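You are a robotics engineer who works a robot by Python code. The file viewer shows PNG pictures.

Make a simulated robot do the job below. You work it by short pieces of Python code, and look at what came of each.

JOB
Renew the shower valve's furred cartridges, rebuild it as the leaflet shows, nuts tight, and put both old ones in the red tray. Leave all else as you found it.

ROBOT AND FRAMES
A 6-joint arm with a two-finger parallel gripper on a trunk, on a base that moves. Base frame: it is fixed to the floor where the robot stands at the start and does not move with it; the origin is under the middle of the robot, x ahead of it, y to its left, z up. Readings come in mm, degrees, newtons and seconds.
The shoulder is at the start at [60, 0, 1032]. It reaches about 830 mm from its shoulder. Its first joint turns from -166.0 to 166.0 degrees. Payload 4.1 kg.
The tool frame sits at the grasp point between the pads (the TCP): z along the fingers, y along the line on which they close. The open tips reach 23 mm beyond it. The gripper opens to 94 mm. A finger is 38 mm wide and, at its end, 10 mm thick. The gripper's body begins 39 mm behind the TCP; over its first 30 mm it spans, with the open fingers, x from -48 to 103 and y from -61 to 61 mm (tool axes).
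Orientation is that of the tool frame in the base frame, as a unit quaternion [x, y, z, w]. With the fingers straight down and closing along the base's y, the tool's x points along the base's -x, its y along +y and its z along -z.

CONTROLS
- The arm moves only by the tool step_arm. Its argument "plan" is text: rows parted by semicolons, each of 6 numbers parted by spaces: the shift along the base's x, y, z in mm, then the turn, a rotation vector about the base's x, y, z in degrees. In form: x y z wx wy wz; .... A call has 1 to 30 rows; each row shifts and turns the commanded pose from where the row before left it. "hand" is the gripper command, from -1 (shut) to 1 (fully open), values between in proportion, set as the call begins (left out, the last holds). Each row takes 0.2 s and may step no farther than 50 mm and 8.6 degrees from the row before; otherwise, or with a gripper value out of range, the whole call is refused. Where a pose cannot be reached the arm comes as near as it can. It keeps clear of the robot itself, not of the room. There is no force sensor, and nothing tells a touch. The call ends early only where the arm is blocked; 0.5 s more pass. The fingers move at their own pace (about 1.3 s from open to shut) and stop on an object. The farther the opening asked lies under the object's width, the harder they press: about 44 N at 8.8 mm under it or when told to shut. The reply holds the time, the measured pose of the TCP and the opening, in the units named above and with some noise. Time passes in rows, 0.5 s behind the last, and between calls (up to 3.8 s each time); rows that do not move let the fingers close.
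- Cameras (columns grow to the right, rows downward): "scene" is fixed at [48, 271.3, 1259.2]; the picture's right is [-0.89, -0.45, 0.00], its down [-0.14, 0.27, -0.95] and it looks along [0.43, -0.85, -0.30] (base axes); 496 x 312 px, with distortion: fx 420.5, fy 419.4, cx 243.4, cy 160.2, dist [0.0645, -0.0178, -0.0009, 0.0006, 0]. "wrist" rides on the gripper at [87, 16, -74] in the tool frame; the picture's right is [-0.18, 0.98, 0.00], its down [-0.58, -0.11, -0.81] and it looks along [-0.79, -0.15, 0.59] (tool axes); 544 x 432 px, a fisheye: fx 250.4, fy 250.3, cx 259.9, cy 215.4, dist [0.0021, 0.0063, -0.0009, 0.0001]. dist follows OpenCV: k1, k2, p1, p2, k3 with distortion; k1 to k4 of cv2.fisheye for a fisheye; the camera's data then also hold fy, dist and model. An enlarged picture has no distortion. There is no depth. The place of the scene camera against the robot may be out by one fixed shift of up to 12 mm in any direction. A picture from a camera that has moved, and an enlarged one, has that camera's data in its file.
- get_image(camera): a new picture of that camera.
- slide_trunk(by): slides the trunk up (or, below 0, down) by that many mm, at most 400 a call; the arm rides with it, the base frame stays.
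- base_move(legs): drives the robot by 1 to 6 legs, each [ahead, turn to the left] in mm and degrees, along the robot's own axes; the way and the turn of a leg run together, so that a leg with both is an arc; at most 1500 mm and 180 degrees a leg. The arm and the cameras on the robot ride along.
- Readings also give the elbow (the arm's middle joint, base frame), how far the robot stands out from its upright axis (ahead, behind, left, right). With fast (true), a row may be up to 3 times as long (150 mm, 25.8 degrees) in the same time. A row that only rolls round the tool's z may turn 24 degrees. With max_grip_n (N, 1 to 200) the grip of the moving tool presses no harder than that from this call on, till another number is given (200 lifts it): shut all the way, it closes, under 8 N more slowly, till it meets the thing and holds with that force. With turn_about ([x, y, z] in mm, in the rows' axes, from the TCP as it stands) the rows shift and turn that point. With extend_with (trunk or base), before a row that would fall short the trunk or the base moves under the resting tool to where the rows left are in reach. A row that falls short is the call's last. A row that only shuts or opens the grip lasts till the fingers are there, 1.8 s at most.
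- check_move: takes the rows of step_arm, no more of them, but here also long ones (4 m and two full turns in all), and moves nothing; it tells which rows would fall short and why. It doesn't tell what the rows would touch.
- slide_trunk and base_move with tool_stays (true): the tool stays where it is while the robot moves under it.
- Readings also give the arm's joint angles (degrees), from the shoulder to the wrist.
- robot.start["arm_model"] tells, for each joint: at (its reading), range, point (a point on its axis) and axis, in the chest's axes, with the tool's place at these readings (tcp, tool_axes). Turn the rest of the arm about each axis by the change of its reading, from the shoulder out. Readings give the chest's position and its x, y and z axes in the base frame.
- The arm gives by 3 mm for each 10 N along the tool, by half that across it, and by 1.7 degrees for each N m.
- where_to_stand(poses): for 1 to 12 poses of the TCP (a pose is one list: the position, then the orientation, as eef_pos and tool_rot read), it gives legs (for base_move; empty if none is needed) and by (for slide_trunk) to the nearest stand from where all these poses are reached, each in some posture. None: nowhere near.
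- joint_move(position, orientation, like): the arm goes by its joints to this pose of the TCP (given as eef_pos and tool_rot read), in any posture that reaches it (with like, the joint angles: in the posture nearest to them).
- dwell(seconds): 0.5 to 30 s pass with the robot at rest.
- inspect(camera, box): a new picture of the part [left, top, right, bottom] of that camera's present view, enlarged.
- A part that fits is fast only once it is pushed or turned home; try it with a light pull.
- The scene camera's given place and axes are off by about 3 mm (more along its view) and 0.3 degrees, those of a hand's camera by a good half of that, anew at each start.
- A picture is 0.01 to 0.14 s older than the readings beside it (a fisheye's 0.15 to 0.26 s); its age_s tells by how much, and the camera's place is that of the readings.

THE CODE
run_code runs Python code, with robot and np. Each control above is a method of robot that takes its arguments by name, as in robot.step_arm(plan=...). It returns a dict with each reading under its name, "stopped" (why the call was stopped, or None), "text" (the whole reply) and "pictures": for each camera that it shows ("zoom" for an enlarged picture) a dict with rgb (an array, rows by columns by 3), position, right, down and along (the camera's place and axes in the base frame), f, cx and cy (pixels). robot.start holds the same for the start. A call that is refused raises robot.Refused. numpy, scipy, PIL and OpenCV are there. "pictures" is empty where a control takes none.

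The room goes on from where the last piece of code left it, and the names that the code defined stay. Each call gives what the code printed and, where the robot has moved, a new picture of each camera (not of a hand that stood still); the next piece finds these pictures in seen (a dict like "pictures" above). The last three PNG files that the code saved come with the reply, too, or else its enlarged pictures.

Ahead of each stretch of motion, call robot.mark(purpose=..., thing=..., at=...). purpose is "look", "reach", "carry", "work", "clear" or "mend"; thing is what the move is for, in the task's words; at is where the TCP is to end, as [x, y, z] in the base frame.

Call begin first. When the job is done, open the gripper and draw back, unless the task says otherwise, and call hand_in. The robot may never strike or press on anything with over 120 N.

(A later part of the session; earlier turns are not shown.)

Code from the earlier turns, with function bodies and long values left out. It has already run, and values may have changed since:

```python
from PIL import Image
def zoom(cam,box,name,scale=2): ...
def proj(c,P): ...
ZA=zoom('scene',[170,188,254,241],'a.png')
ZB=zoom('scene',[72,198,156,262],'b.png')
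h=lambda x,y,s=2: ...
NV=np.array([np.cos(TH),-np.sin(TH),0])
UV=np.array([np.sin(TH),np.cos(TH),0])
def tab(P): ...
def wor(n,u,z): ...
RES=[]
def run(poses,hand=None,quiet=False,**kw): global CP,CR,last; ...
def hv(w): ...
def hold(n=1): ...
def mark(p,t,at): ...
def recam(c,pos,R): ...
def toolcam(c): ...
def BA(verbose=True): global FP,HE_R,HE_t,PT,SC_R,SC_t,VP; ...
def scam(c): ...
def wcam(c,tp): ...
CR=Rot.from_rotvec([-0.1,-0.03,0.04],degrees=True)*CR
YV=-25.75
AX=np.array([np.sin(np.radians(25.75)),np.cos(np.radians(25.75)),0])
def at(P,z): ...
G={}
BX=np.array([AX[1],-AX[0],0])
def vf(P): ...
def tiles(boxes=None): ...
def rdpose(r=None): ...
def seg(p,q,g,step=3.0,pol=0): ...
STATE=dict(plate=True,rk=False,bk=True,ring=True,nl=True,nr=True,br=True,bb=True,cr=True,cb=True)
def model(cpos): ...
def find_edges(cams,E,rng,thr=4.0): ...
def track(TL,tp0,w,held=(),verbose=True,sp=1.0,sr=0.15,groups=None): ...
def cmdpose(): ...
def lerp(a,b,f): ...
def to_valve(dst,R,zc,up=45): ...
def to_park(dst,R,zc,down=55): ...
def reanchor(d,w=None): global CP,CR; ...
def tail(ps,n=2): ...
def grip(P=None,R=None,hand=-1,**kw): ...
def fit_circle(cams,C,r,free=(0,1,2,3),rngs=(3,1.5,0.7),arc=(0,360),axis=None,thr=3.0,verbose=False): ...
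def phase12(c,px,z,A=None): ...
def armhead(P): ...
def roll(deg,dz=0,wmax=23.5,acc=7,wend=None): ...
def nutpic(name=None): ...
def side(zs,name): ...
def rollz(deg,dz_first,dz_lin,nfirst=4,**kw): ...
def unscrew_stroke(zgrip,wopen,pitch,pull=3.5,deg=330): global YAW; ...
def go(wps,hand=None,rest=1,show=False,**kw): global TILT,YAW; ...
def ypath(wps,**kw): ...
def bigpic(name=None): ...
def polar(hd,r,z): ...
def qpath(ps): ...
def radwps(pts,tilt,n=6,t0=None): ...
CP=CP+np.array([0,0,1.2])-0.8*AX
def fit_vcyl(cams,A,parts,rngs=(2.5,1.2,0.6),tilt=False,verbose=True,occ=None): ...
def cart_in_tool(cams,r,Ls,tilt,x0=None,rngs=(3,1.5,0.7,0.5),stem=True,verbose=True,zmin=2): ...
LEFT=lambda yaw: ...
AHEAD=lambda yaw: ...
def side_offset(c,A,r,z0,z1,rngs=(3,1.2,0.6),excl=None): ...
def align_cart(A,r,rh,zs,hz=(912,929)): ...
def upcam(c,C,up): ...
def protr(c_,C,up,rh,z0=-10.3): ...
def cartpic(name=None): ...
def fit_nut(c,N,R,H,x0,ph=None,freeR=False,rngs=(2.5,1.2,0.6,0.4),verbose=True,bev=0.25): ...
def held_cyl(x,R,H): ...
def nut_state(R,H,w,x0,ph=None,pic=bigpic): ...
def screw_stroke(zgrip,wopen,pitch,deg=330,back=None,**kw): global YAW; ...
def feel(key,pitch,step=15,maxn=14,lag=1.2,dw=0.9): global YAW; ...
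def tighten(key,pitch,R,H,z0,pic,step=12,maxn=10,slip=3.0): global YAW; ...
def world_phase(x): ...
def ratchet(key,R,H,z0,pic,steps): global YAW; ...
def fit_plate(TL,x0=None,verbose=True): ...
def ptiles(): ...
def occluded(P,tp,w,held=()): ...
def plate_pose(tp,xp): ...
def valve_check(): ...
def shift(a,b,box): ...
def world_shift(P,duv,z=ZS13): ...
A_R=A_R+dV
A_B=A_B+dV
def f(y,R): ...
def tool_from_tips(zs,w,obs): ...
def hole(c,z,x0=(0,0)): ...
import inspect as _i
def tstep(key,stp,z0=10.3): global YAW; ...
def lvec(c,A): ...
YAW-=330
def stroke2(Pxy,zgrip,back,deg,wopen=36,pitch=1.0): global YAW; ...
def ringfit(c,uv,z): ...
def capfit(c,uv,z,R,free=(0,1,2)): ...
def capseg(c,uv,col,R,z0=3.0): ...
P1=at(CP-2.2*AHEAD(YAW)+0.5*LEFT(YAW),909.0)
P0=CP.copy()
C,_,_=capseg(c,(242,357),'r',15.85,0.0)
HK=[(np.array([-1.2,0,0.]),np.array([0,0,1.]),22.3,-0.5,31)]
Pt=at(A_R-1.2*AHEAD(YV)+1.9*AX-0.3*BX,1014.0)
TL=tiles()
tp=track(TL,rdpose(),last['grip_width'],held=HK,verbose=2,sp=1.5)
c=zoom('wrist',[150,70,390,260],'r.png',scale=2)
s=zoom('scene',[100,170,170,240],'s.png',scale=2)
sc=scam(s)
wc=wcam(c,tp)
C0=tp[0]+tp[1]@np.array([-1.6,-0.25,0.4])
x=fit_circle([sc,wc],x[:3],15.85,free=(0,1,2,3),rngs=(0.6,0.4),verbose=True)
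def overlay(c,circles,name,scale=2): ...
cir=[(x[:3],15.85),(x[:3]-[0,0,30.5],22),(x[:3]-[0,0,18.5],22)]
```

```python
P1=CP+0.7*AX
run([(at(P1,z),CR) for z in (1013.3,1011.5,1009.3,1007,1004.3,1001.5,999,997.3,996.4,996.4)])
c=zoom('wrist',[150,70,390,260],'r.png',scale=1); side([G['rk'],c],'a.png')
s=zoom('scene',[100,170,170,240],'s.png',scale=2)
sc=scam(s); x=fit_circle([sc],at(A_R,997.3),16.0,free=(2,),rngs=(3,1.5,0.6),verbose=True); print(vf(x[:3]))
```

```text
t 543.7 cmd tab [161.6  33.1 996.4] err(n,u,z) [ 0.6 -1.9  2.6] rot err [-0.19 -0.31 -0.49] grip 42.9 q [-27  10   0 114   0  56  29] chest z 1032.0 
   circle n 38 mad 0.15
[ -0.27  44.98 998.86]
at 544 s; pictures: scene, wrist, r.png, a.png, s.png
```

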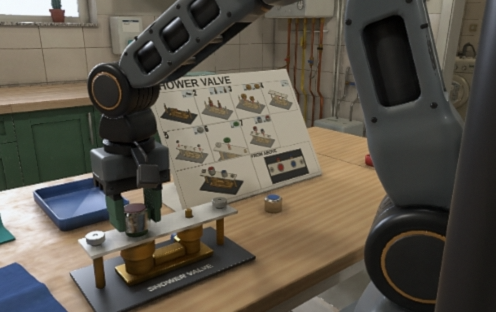

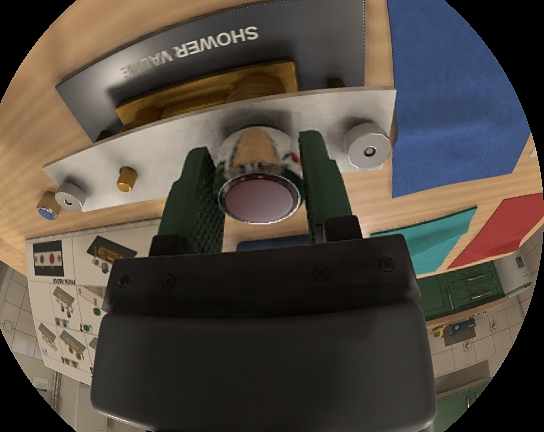

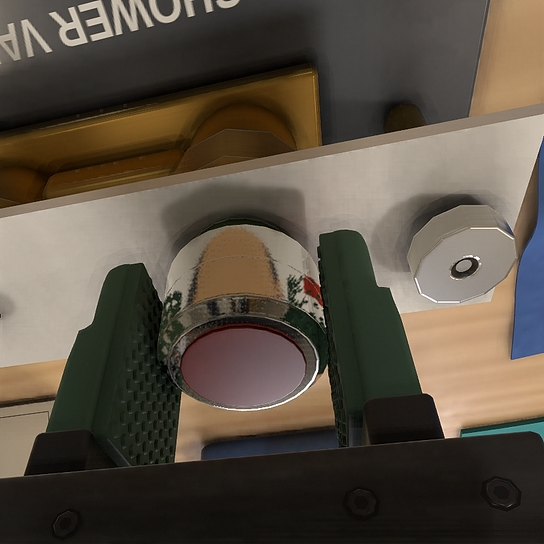

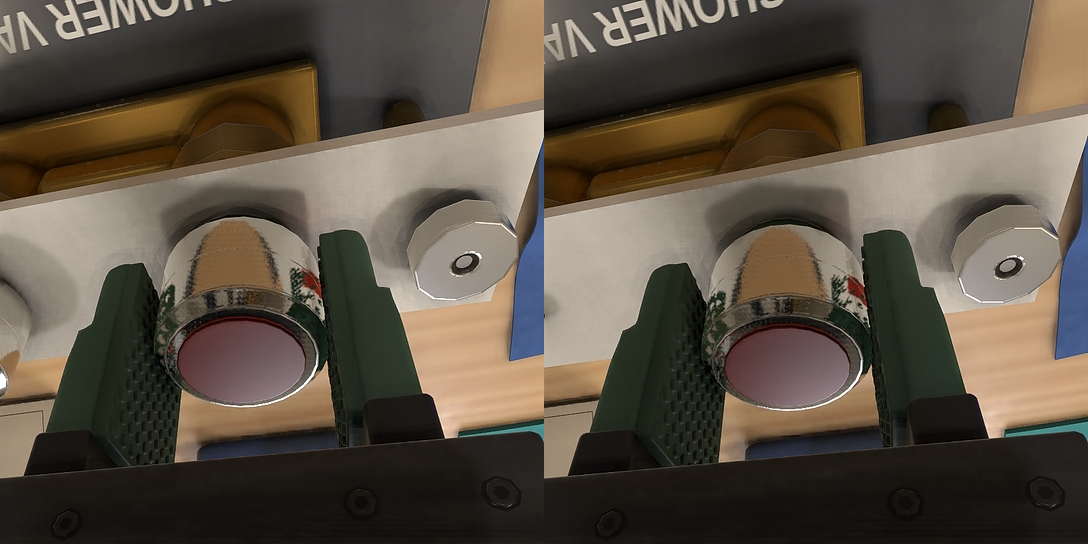

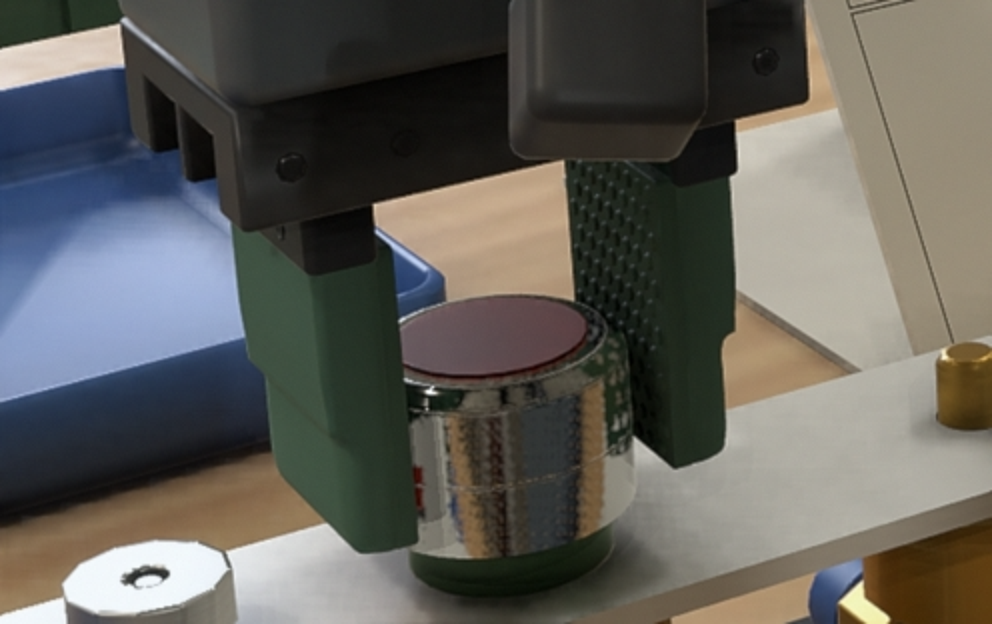

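```python
mark('work','red knob',at(CP,991))
def capz(A,z0,R,box):
    s=zoom('scene',box,'s.png',scale=2); sc=scam(s); x=fit_circle([sc],at(A,z0),R,free=(2,),rngs=(2.5,1.2,0.6)); print('cap z %.2f'%x[2],'TCP z',last['eef_pos'][2]); return x[2]
BR=[100,170,170,240]
run([(at(CP,z),CR) for z in (995,993.5,992,991,991)])
capz(A_R,997.8,16.0,BR)
c=zoom('wrist',[150,70,390,260],'r.png',scale=1); side([G['rk'],c],'a.png')
```

```text
t 544.8 cmd tab [161.6  33.1 991. ] err(n,u,z) [ 0.7 -2.8  6.3] rot err [-0.19 -0.31 -0.49] grip 42.9 q [-27  10   0 114   0  56  29] chest z 1032.1 
cap z 997.74 TCP z 997.3
at 545 s; pictures: scene, wrist, s.png, r.png, a.png
```

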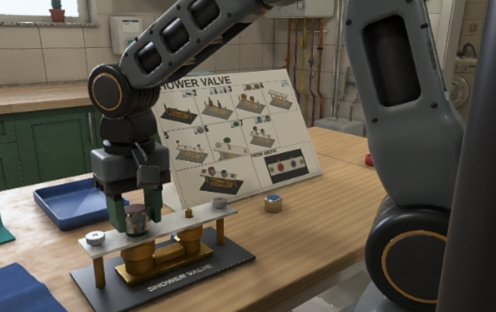

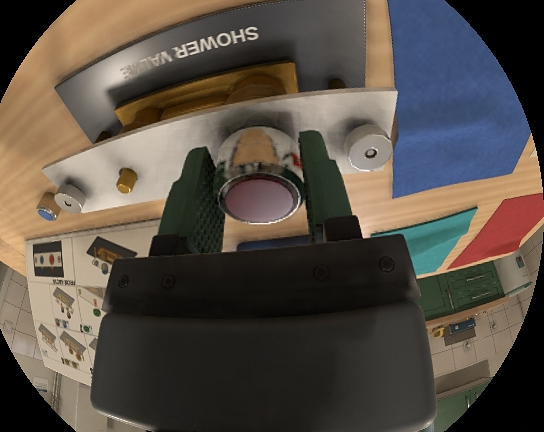

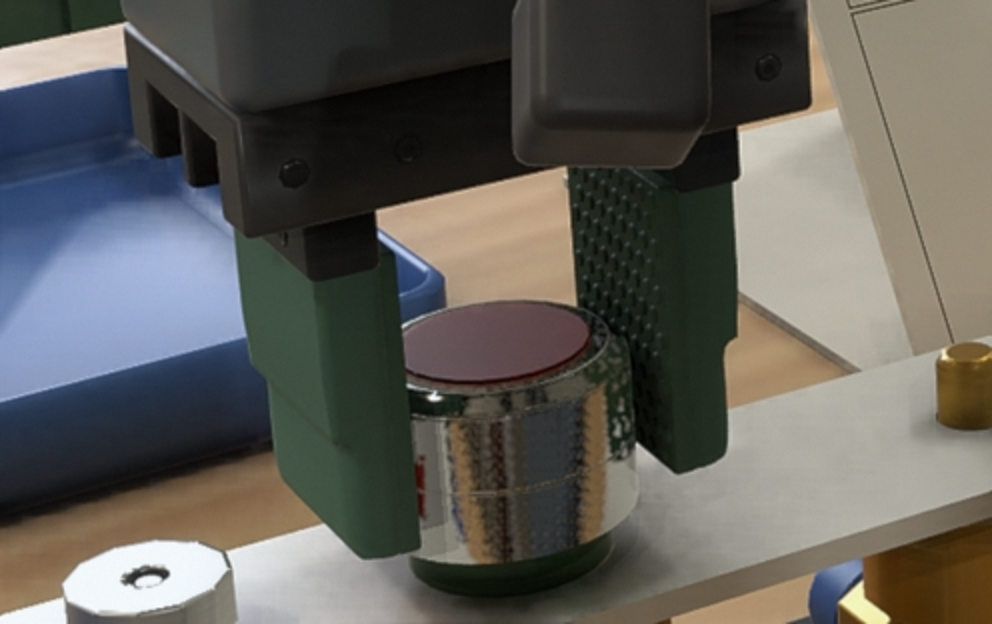

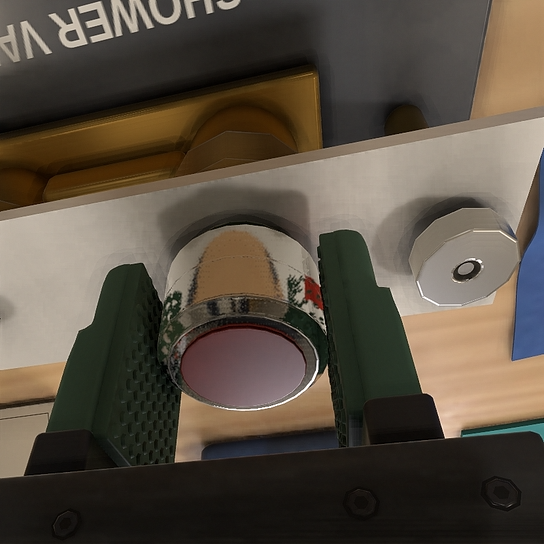

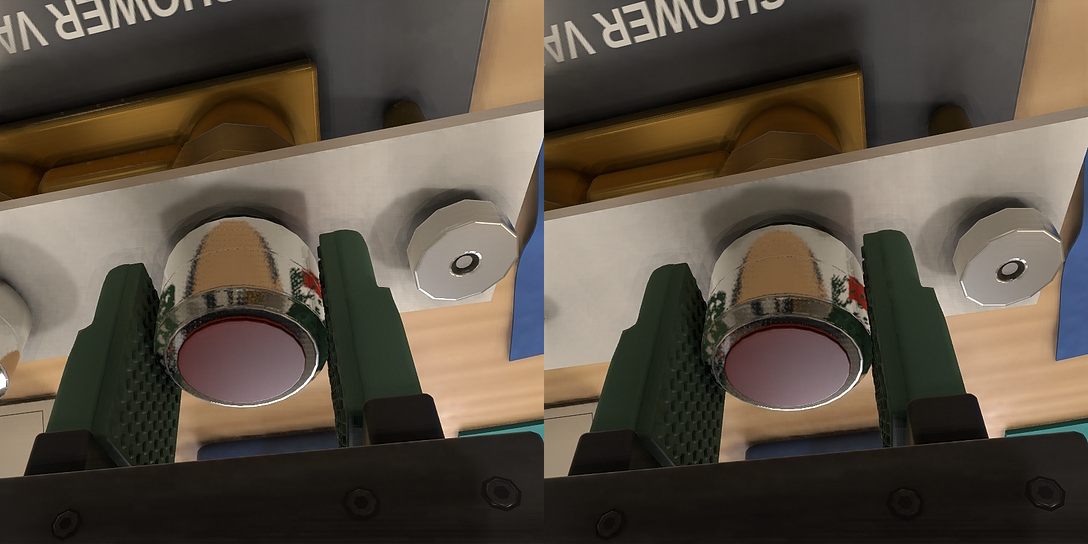

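```python
run([(at(CP,z),CR) for z in (989.5,988,987,987)])
capz(A_R,997.3,16.0,BR)
c=zoom('wrist',[150,70,390,260],'r.png',scale=1); side([G['rk'],c],'a.png')
capfit(c,h(487,735),0.0,15.85)
```

```text
t 545.7 cmd tab [161.6  33.1 987. ] err(n,u,z) [ 0.7 -2.8 10.3] rot err [-0.24 -0.53 -0.49] grip 42.9 q [-27  10   0 114   0  56  29] chest z 1032.5 
cap z 997.73 TCP z 997.3
   circle n 42 mad 0.05
fixed z [-1.93 -0.23  0.   15.51] free z [-1.85 -0.53 -0.42 15.85]
at 546 s; pictures: scene, wrist, s.png, r.png, a.png
```

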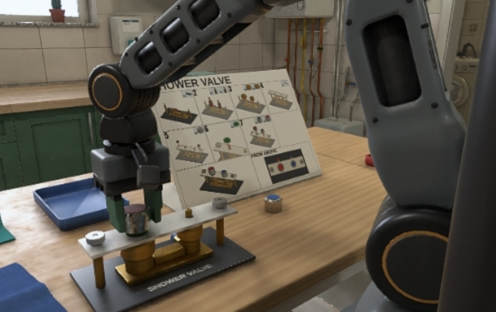

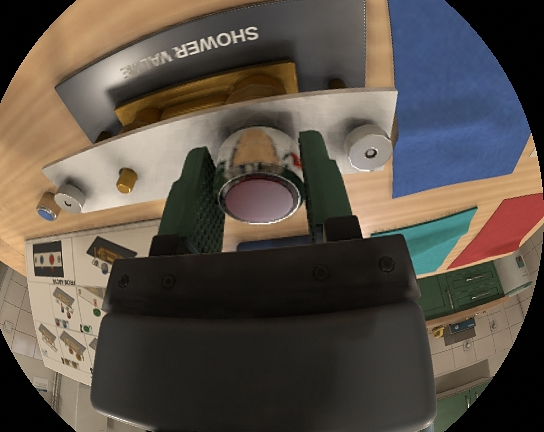

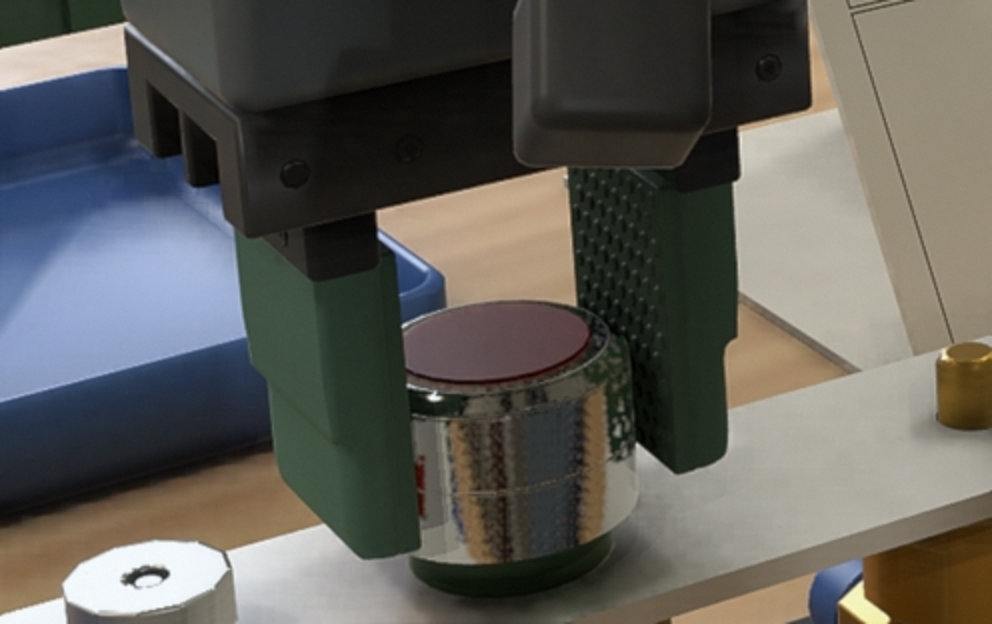

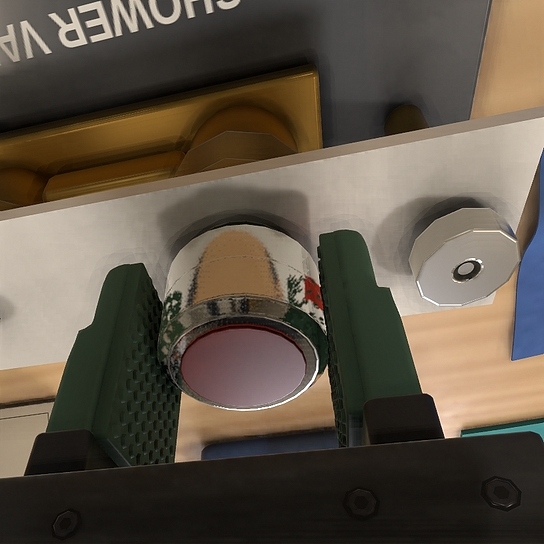

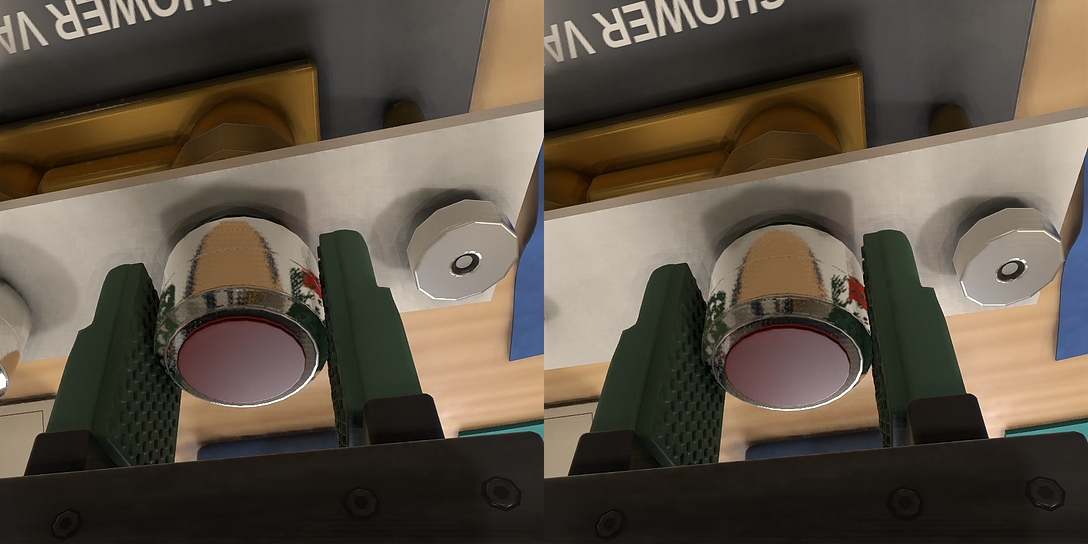

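```python
run([(at(CP,z),CR) for z in (990,994,997.5,999.3,999.3,999.3)])
capz(A_R,998.2,16.0,BR)
for k,v in list(globals().items()):
    if isinstance(v,dict) and 'rgb' in v and 'position' in v and np.linalg.norm(np.array(v['position'])-s['position'])<3: print(k,v['rgb'].shape,round(v['f']),end='; ')
```

```text
t 547.0 cmd tab [161.6  33.1 999.3] err(n,u,z) [ 0.7 -2.8 -2. ] rot err [-0.19 -0.31 -0.49] grip 42.9 q [-27  10   0 114   0  56  29] chest z 1032.7 
cap z 997.76 TCP z 997.3
S0 (312, 496, 3) 420; ZA (312, 496, 3) 2471; ZB (312, 496, 3) 2050; ZC (312, 496, 3) 1825; zz (312, 496, 3) 5954; S1 (312, 496, 3) 420; ZH (312, 496, 3) 905; ZS3 (312, 496, 3) 1247; ZS4 (312, 496, 3) 2100; ZS5 (312, 496, 3) 2471; ZS6 (312, 496, 3) 1169; ZS7 (312, 496, 3) 2079; b (312, 496, 3) 2022; ZS8 (312, 496, 3) 2079; z2 (312, 496, 3) 2022; ZS9 (312, 496, 3) 2474; ZNs (312, 496, 3) 1750; ZS10 (312, 496, 3) 2912; ZS11 (312, 496, 3) 2079; z3 (312, 496, 3) 1989; ZS12 (312, 496, 3) 2079; ZP1 (312, 496, 3) 2295; ZP2 (312, 496, 3) 2298; zR (312, 496, 3) 1989; zL (312, 496, 3) 1989; ZS13 (312, 496, 3) 1169; s (312, 496, 3) 1874; zs (312, 496, 3) 2183; s0 (312, 496, 3) 2422;
at 547 s; pictures: scene, wrist, s.png
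```

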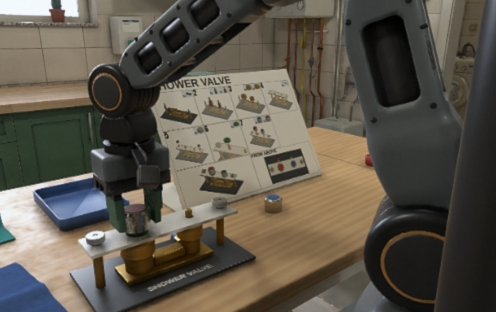

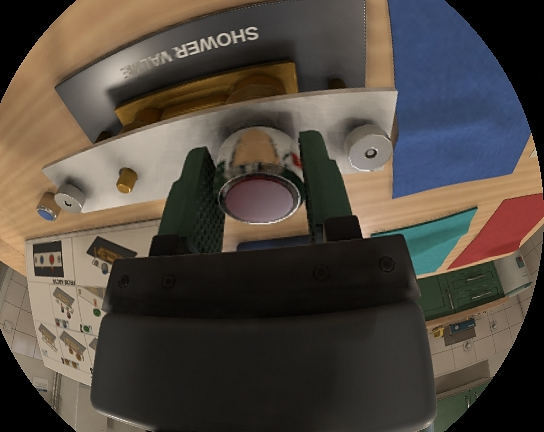

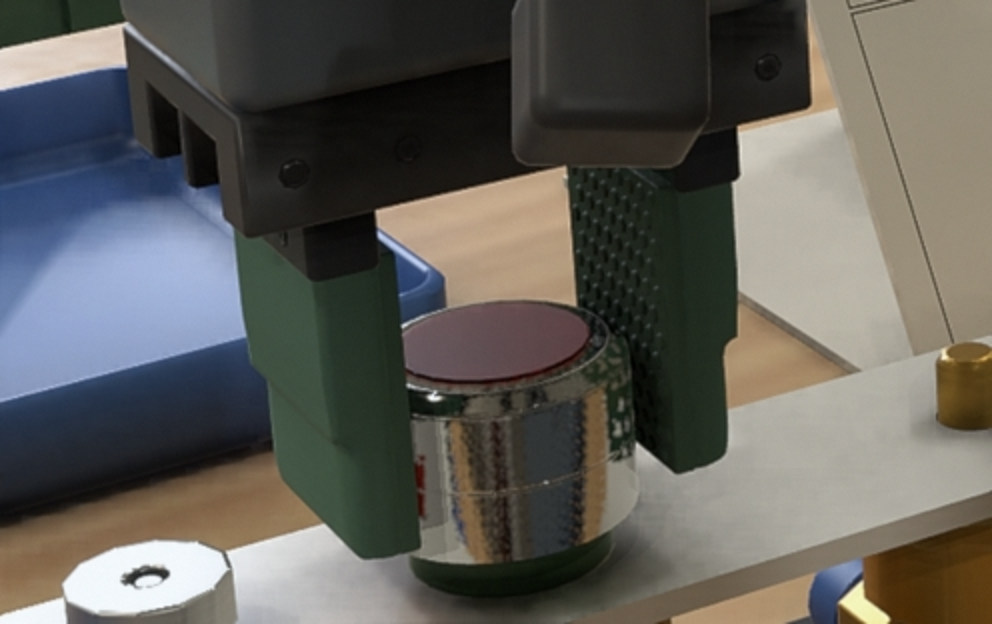

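```python
rowsI=[np.hstack([globals()[k]['rgb'] for k in ks]) for ks in (('S1','ZA','ZB'),('ZC','ZH','ZS3'),('ZS4','ZS5','ZS6'))]
Image.fromarray(np.vstack(rowsI)).save('a.png')
for k in ('S0','S1','ZA','ZB','ZC','ZH','ZS3','ZS4','ZS5','ZS6'): print(k,np.round(globals()[k]['position'],1))
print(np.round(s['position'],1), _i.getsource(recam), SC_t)
```

```text
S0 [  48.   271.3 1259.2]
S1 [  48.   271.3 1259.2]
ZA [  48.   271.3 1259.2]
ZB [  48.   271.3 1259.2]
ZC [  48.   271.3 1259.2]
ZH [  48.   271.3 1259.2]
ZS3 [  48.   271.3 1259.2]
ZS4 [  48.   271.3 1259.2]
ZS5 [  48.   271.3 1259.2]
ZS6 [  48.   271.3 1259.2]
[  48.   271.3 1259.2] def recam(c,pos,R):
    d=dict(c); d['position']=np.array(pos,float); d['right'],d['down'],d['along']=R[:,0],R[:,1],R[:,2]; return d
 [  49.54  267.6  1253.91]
at 547 s; pictures: a.png
```

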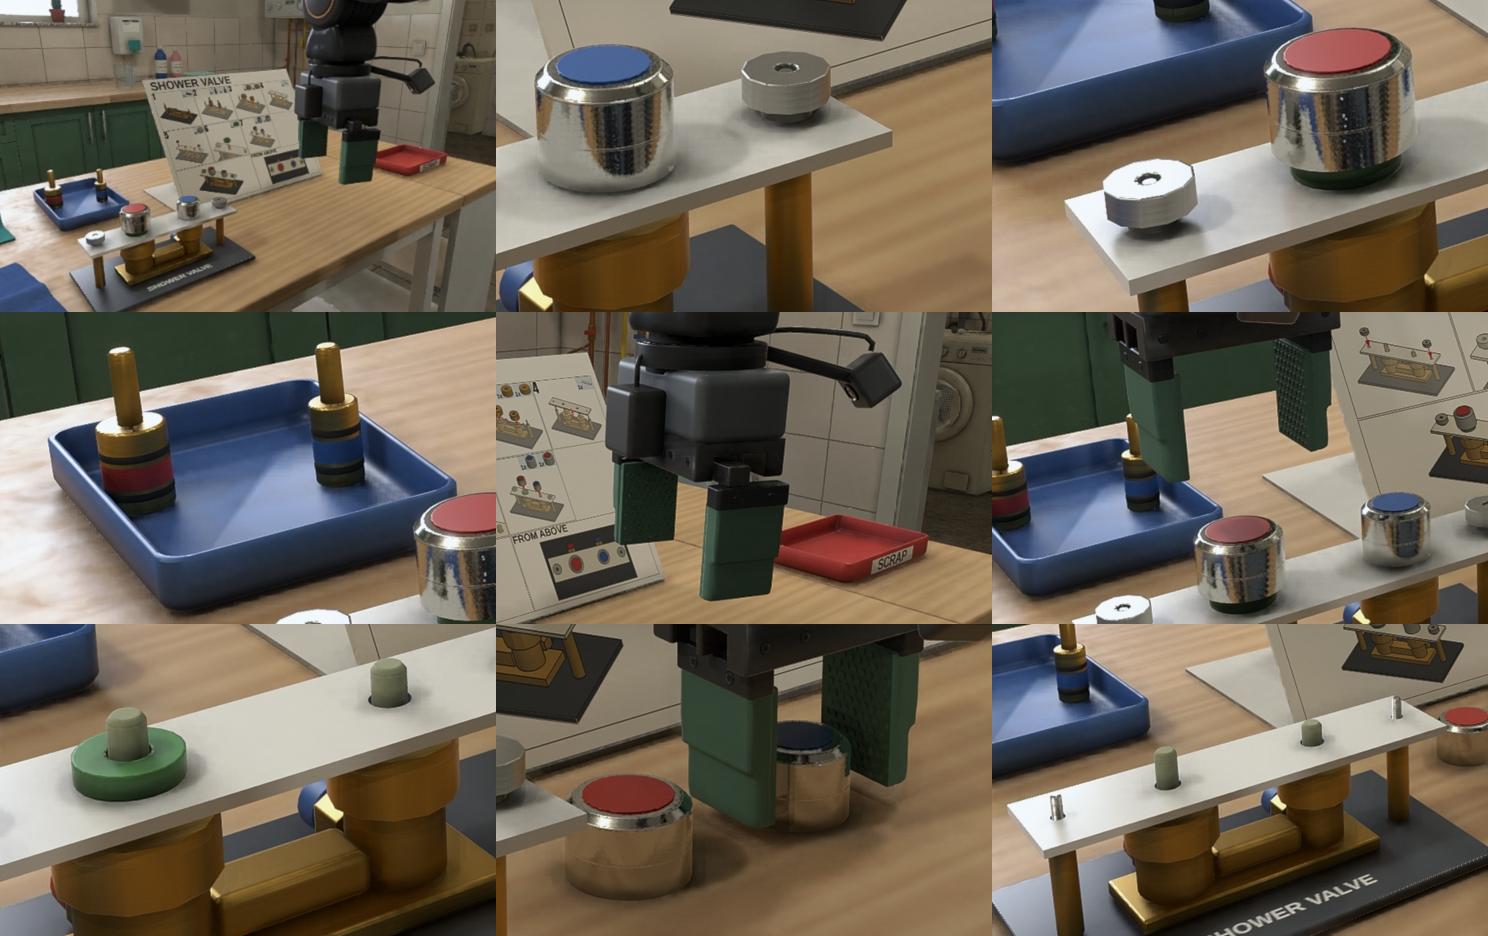

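```python
print(ZB['right'],s['right'])
for nm,Z,A,z0,R in (('red',ZB,A_R,997.5,16.0),('blue',ZA,A_B,989.5,13.0)):
    for db in (0,1.0):
        x=fit_circle([scam(Z)],at(A+db*BX,z0),R,free=(2,),rngs=(2,1.2,0.6),verbose=False); print(nm,'axis +%.0f b'%db,'cap z %.2f'%x[2])
    x=fit_circle([scam(Z)],x[:3],R,free=(0,1),rngs=(1.2,0.6),verbose=True); print('  xy',vf(x[:3]))
s=zoom('scene',BR,'s.png',scale=2)
x=fit_circle([scam(s)],at(A_R,997.75),16.0,free=(0,1),rngs=(1.2,0.6),verbose=True); print('now xy',vf(x[:3]))
```

```text
[-0.89 -0.45  0.  ] [-0.89 -0.45  0.  ]
red axis +0 b cap z 998.04
red axis +1 b cap z 997.58
   circle n 41 mad 0.07
  xy [  0.68  44.88 997.58]
blue axis +0 b cap z 989.96
blue axis +1 b cap z 989.39
   circle n 45 mad 0.13
  xy [  0.91 -44.81 989.39]
   circle n 40 mad 0.08
now xy [ -0.16  45.33 997.75]
at 547 s; pictures: s.png
```

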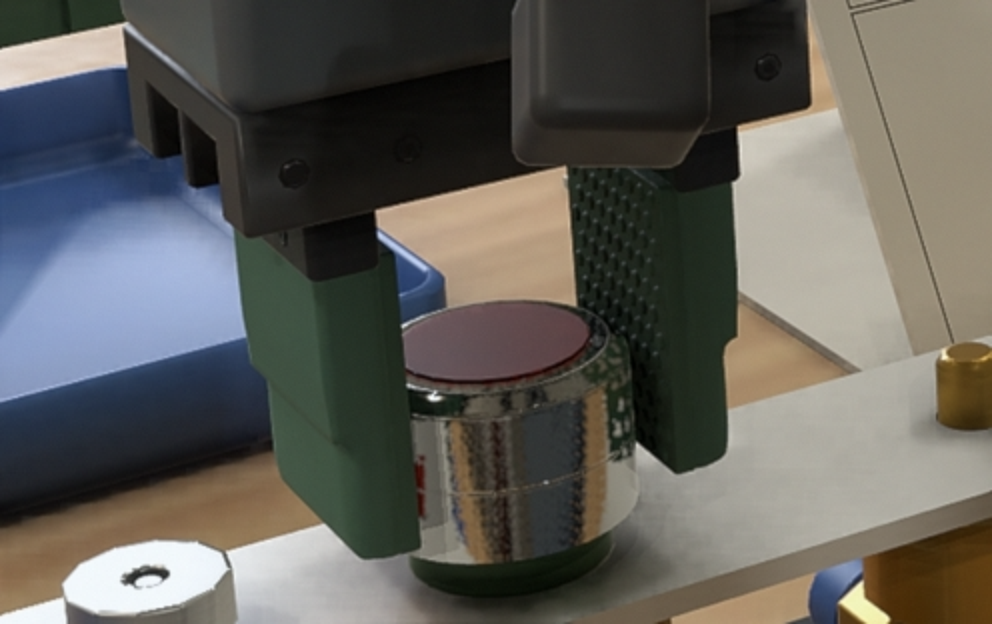

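```python
STATE['rk']=True
mark('clear','red knob',CP)
run(hold(),hand=hv(55),quiet=True)
Pn=wor(220.3,-304.3,0)
mark('reach','blue knob',at(Pn,909))
go([(at(CP,1040),YV),(at(lerp(CP,Pn,0.6),1025),YV),(at(Pn,975),YV),(at(Pn,916),YV)],rest=3,show=True)
c=zoom('wrist',[150,70,390,260],'r.png',scale=2)
side([G['bk_down'],G['bk_rel'],c],'a.png')
print([ (r['t'],tab(r['cp']).round(1),np.round([r['e']@NV,r['e']@UV,r['e'][2]],1),r['g']) for r in RES if np.linalg.norm(r['cp'][:2]-Pn[:2])<5 or (r['t']<30 and np.linalg.norm(r['cp'][:2]-A_B[:2])<5)])
```

```text
[[-2, 48, 1006], [-2, 48, 1025], [3, 26, 1038], [11, -14, 1035], [19, -54, 1032], [28, -94, 1029], [36, -134, 1026], [44, -173, 1018], [52, -211, 1004], [60, -249, 989], [67, -285, 973], [68, -288, 942], [68, -288, 923], [68, -288, 916]]
t 551.3 cmd tab [ 220.3 -304.3  916. ] err(n,u,z) [-1.  -1.9 -0.2] rot err [-0.16 -0.2  -0.49] grip 55.2 q [ 22  26   0 108   0  47 -20] chest z 1032.8 
[(22.8, array([161.2, -59.5, 988. ]), array([-0.4,  1.7,  3.1]), 56.1), (23.9, array([161.2, -59.5, 988. ]), array([-0.4, -0.1,  1.2]), 37.0), (25.0, array([ 161.2,  -59.5, 1003. ]), array([-0.1,  0.6, -1.3]), 37.0), (28.0, array([ 222. , -305. ,  910.9]), array([-0.2,  1.4, -0.7]), 37.0), (28.8, array([ 222. , -305. ,  910.9]), array([-0.2,  1.4, -0.7]), 52.0), (551.3, array([ 220.3, -304.3,  916. ]), array([-1. , -1.9, -0.2]), 55.2)]
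at 551 s; pictures: scene, wrist, r.png, a.png
```

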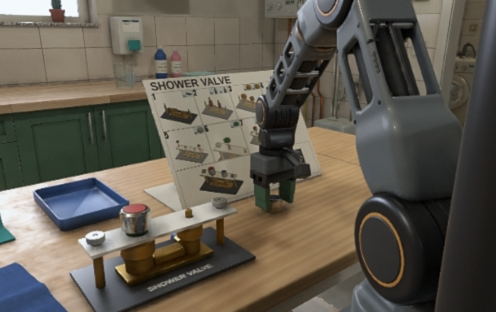

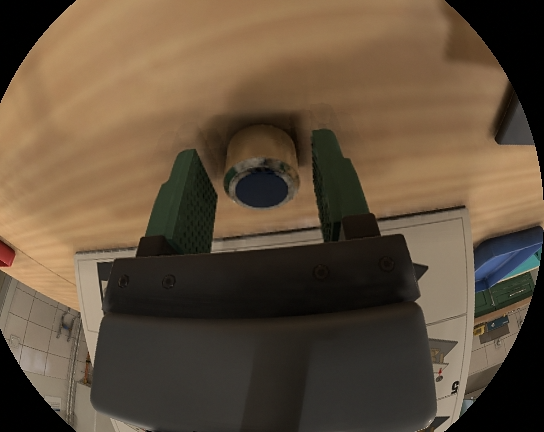

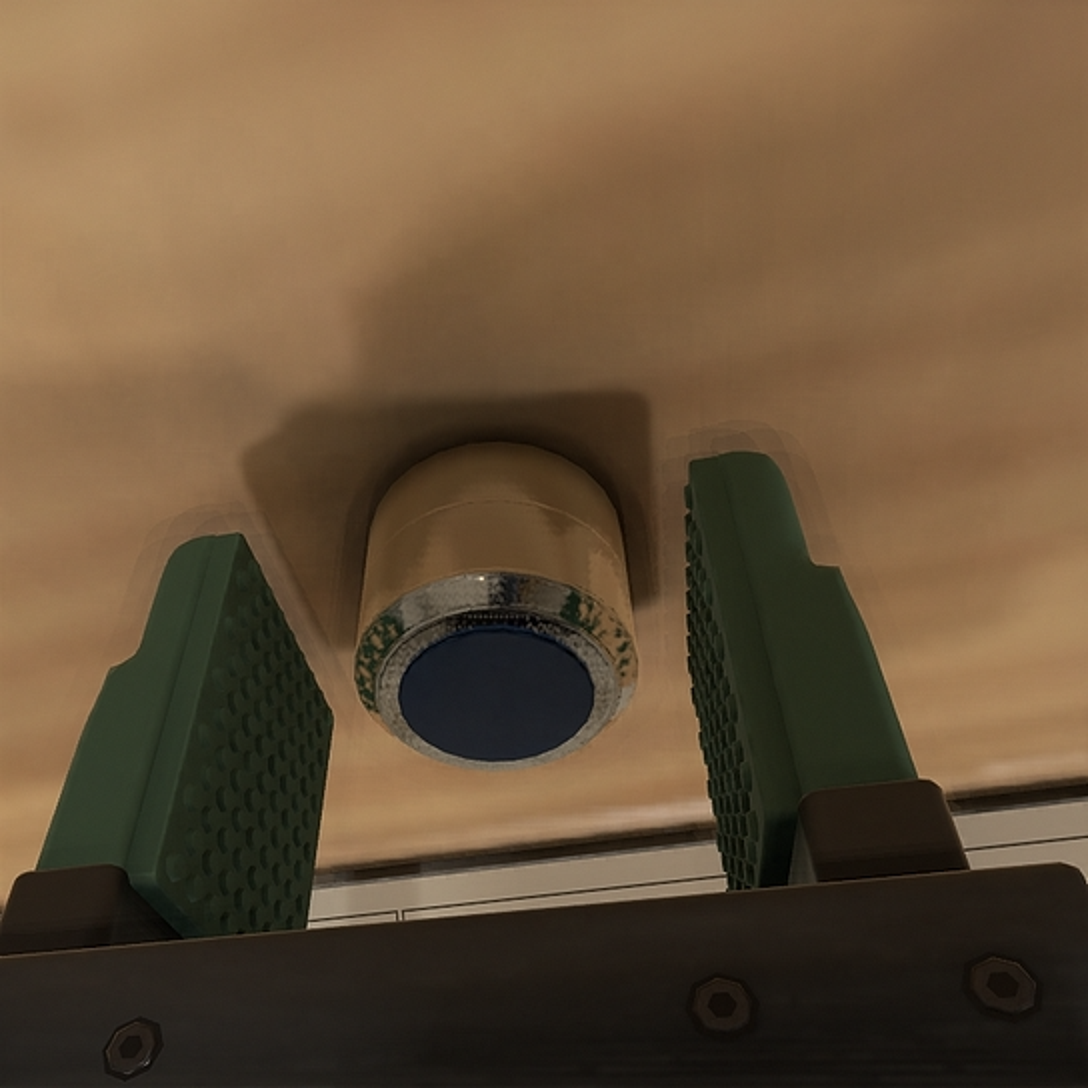

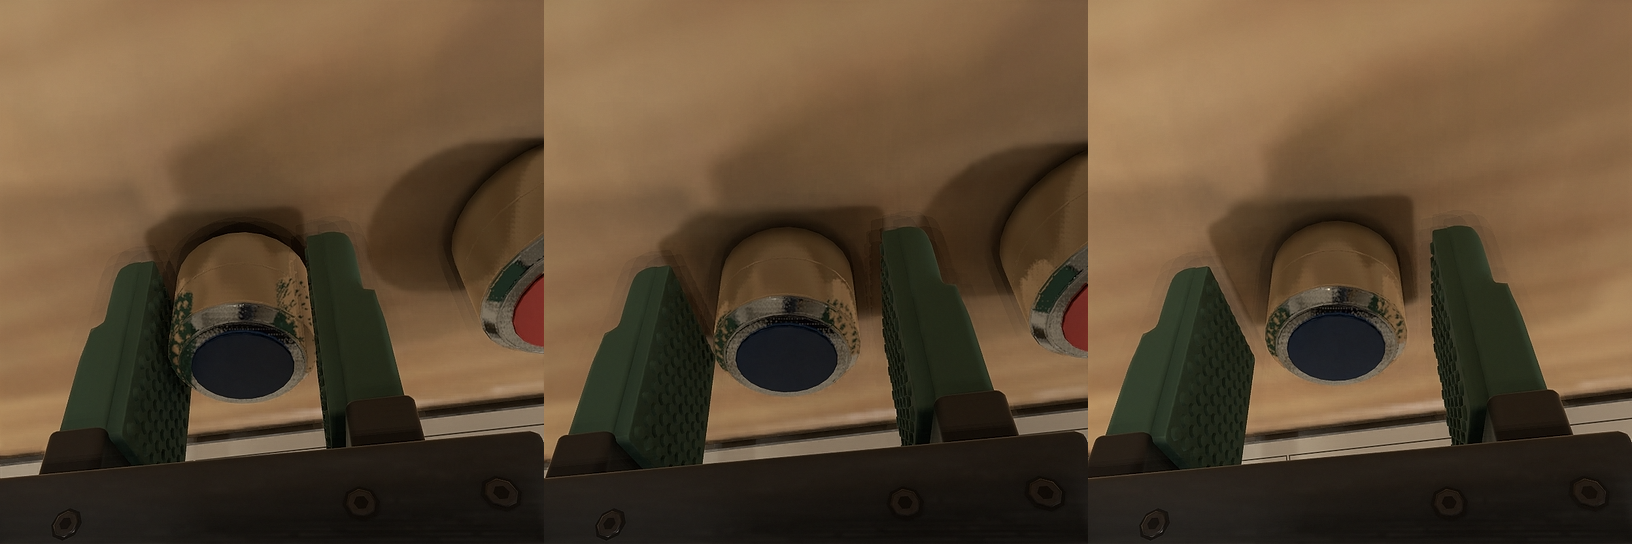

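```python
capseg(G['bk_rel'],(242,358),'b',12.9,1.0)
Cb,_,Cb2=capseg(c,(248,347),'b',12.9,last['eef_pos'][2]-909.5)
tc=toolcam(c); x=fit_circle([tc],Cb,12.9,free=(0,1,3),rngs=(0.8,0.4),verbose=True); print(x)
```

```text
at z 1.0 [ 1.34  0.12 12.43] mad 0.13 | by radius [-1.88 -0.51  3.79]
at z 6.3 [-0.83  1.15 12.45] mad 0.11 | by radius [-4.01  0.58  9.18]
   circle n 47 mad 0.06
[-1.1   1.12  6.3  12.76]
at 551 s; pictures: none, as the robot has not moved
```

```python
P1=at(CP+1.0*AHEAD(YAW)+1.6*LEFT(YAW),909.3); P0=CP.copy()
run([(P0+(P1-P0)*f,CR) for f in (0.45,0.85,1,1)])
c=zoom('wrist',[150,70,390,260],'r.png',scale=1); C,_,_=capseg(c,(243,362),'b',12.6,0.0)
if np.hypot(C[0],C[1])<2.5:
    run(hold(),hand=-1)
    c=zoom('wrist',[150,70,390,260],'r.png',scale=1); Cb,_,_=capseg(c,(243,362),'b',12.6,0.0)
side([G['bk_down'],c],'a.png')
```

```text
t 552.2 cmd tab [ 221.4 -302.7  909.3] err(n,u,z) [-0.8 -2.   1. ] rot err [-0.03 -0.11 -0.38] grip 55.2 q [ 22  26   0 108   0  46 -20] chest z 1032.8 
at z 0.0 [ 0.81  0.74 12.46] mad 0.13 | by radius [-0.17  0.56  0.84]
t 553.5 cmd tab [ 221.4 -302.7  909.3] err(n,u,z) [-1.1 -1.5  0.6] rot err [-0.03 -0.11 -0.38] grip 37.1 q [ 22  26   0 108   0  46 -19] chest z 1032.8 
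at z 0.0 [ 1.11  0.18 12.72] mad 0.51 | by radius [ 1.91  0.34 -0.68]
at 554 s; pictures: scene, wrist, r.png, a.png
```

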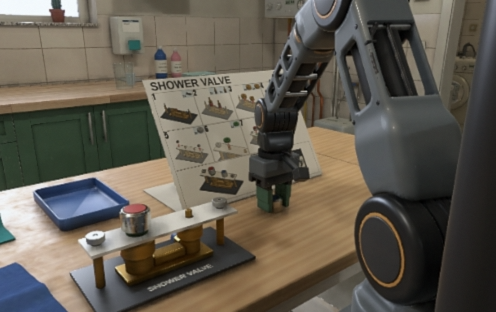

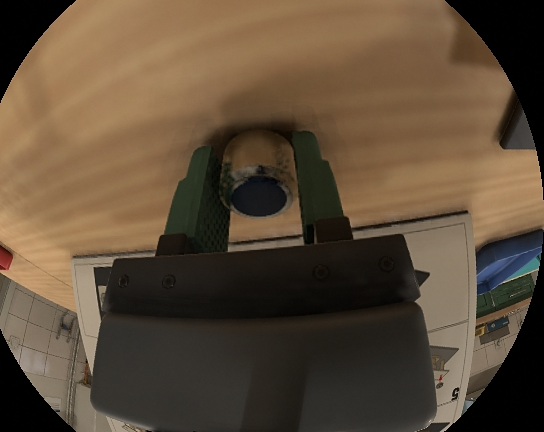

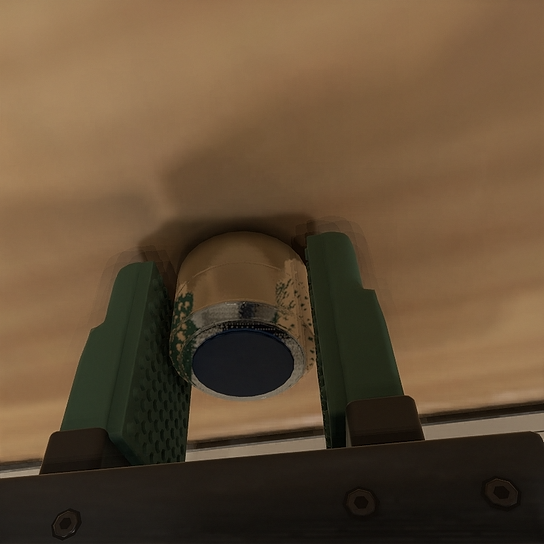

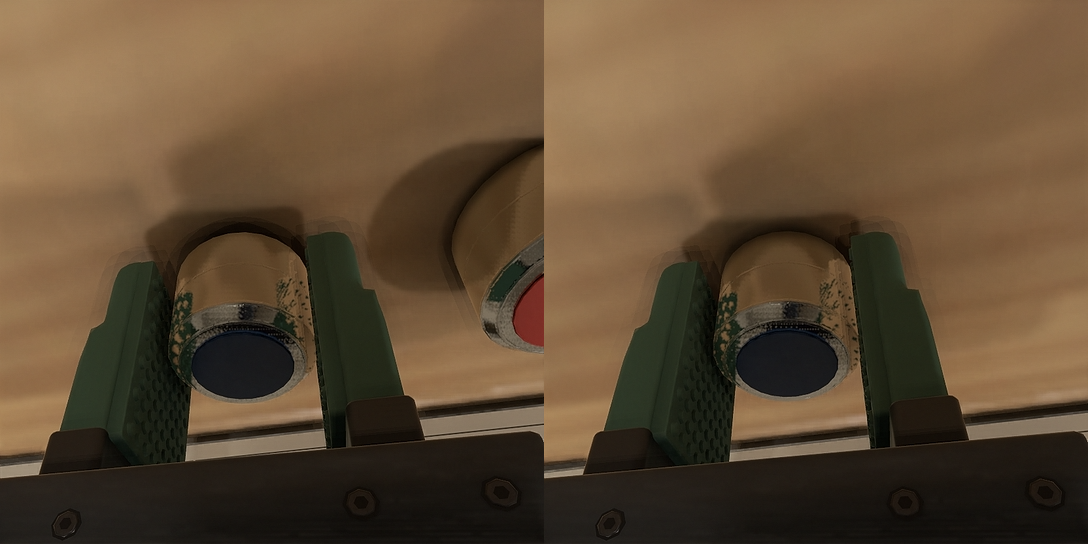

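```python
HK=[(np.array([0,0,0.6]),np.array([0,0,1.]),19.3,-0.5,31)]
Pt=at(A_B+2.3*AX+0.3*BX,1005.8)
mark('carry','blue knob',at(Pt,989))
go([(at(CP,975),YV),(at(lerp(CP,Pt,0.45),1024),YV),(at(Pt,1025),YV),(Pt,YV)],rest=3,show=True)
TL=tiles(); tp=track(TL,rdpose(),last['grip_width'],held=HK,verbose=2,sp=1.5)
c=zoom('wrist',[150,70,390,260],'r.png',scale=2)
BB=[152,158,222,228]
s=zoom('scene',BB,'s.png',scale=2)
sc=scam(s); wc=wcam(c,tp)
C0=tp[0]+tp[1]@np.array([0,-0.25,0.6]); print('by tool',vf(C0))
x=fit_circle([sc,wc],C0,12.9,free=(0,1,2),rngs=(1.0,0.6,0.4),verbose=True); print('joint',vf(x[:3]),x[3])
x=fit_circle([sc,wc],x[:3],12.9,free=(0,1,2,3),rngs=(0.6,0.4),verbose=True); print('joint',vf(x[:3]),x[3])
print(side_offset(sc,A_B,6.0,959.5,966),'ls',lvec(sc,A_B)@BX,lvec(sc,A_B)@AX, vf(A_B))
cir=[(x[:3],12.9),(x[:3]-[0,0,30.5],19),(x[:3]-[0,0,18.5],19),(at(A_B,958.5),6)]
overlay(sc,cir,'s.png'); overlay(wc,cir,'r.png')
```

```text
[[69, -286, 915], [69, -286, 933], [69, -286, 962], [62, -261, 986], [52, -226, 1002], [42, -191, 1017], [32, -154, 1024], [21, -117, 1024], [11, -80, 1025], [3, -52, 1024], [0, -43, 1012], [0, -43, 1006]]
t 556.6 cmd tab [ 160.6  -57.2 1005.8] err(n,u,z) [-0.8 -1.3  0.3] rot err [-0.03 -0.11 -0.38] grip 37.1 q [-14   4   0 120   0  56  16] chest z 1032.8 
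  track: valve frame [  -1.35  -44.99 1006.69] +- [0.2 0.3 0.2] | minus cmd (b,a,z) [-1.51 -2.34  0.89] rot [ 0.14 -0.17 -0.34] | minus reading [-0.74 -1.05  0.59]
   {'bL': (11, -0.19, 0.09), 'bR': (22, 0.32, 0.03), 'pF': (12, 0.05, 0.01), 'pL': (7, 0.0, 0.01), 'pN': (80, 0.02, 0.09), 'postLR': (1, -0.07, 0.0), 'qL': (4, 0.12, 0.08), 'qR': (10, -0.06, 0.05), 'txtA': (137, -0.38, 0.21), 'txtB': (104, 0.0, 0.05)}
by tool [  -1.35  -45.24 1006.09]
   circle n 63 mad 0.09
joint [   0.52  -45.57 1005.75] 12.9
   circle n 64 mad 0.08
joint [   0.08  -45.24 1005.91] 12.598376603791232
(array([ 0.82,  0.58, -0.  ]), np.float64(0.43773906364809595), np.float64(0.5179262847295885), np.float64(-0.2363593455624885), (10, 10), 0.05) ls 0.4843564785422526 0.8748707342768691 [ -0.13 -44.95 972.57]
at 557 s; pictures: scene, wrist, s.png, r.png
```

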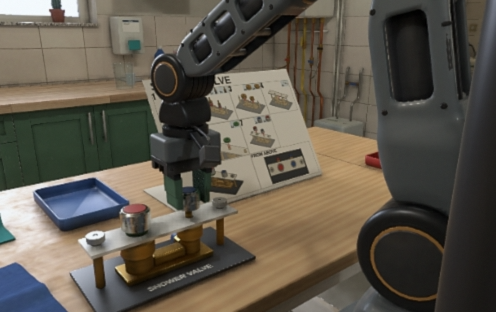

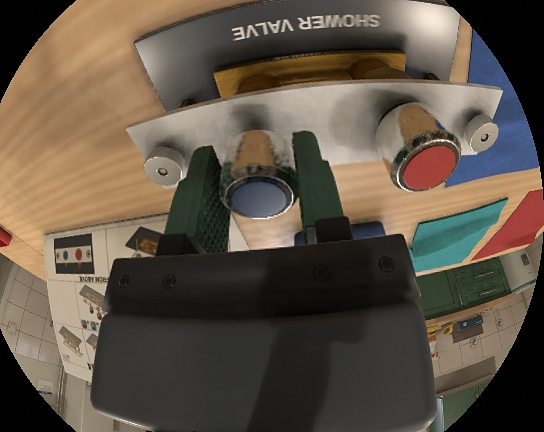

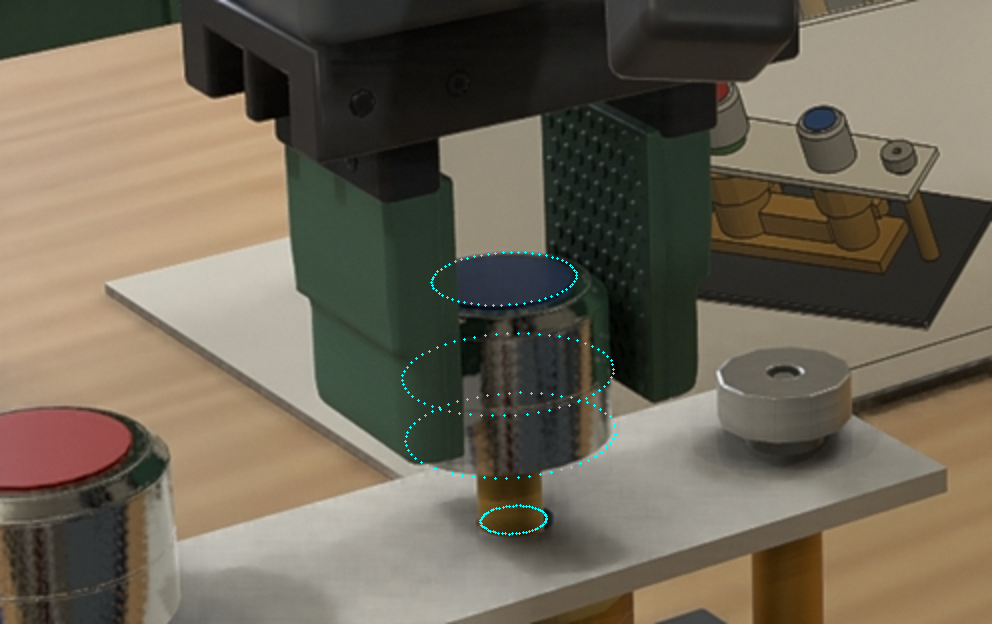

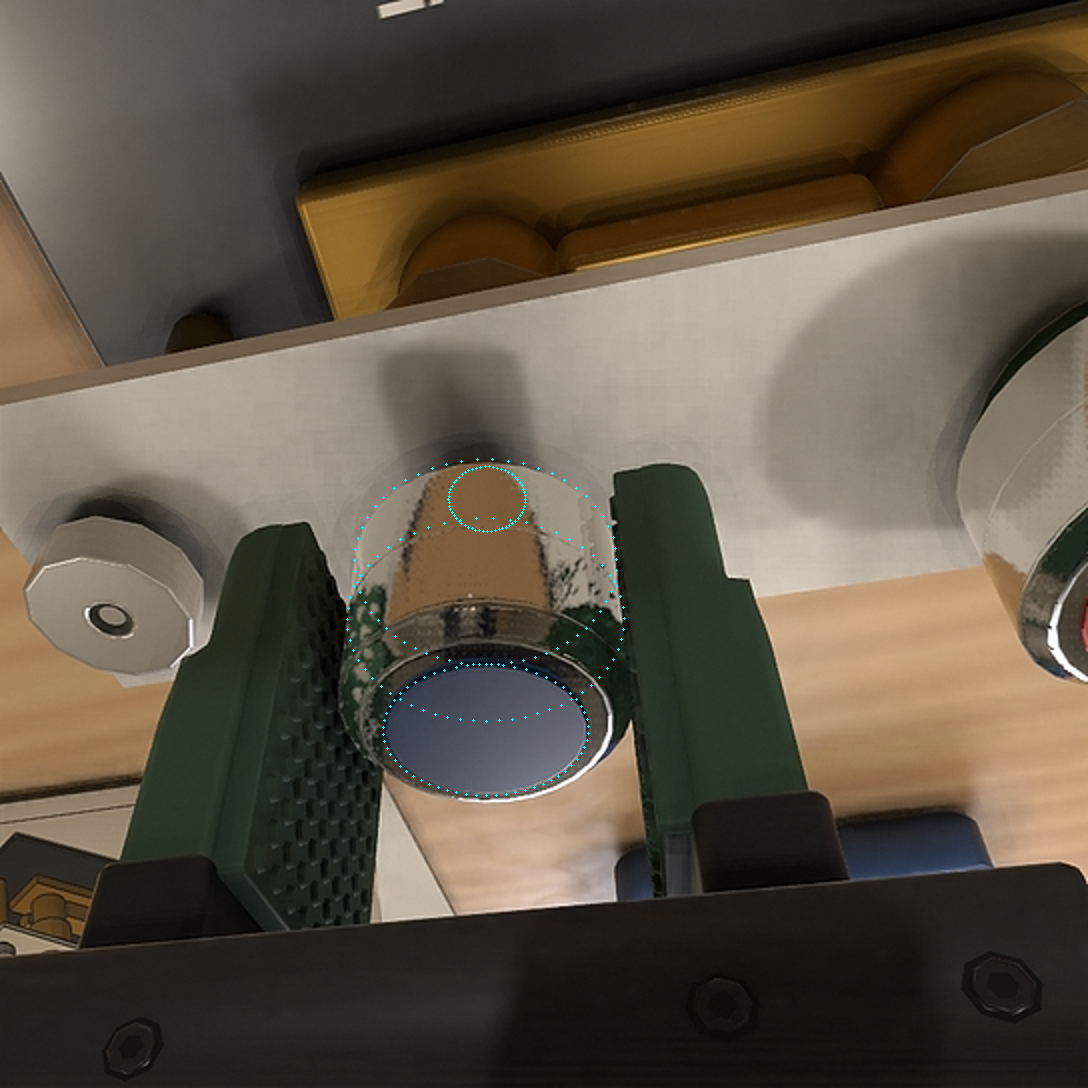

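```python
P1=CP+0.6*AX+0.2*BX
run([(at(P1,z),CR) for z in (1005.2,1003.5,1001.3,999,996.3,993.5,991.2,989.6,989,989)])
z=capz(A_B,990.5,12.9,BB)
c=zoom('wrist',[150,70,390,260],'r.png',scale=1); side([G['bk'],c],'a.png')
```

```text
t 558.7 cmd tab [160.8 -56.6 989. ] err(n,u,z) [-1.7 -3.   1.6] rot err [-0.03 -0.11 -0.38] grip 37.1 q [-14   5   0 121   0  53  16] chest z 1032.5 
cap z 989.60 TCP z 990.6
at 559 s; pictures: scene, wrist, s.png, r.png, a.png
```

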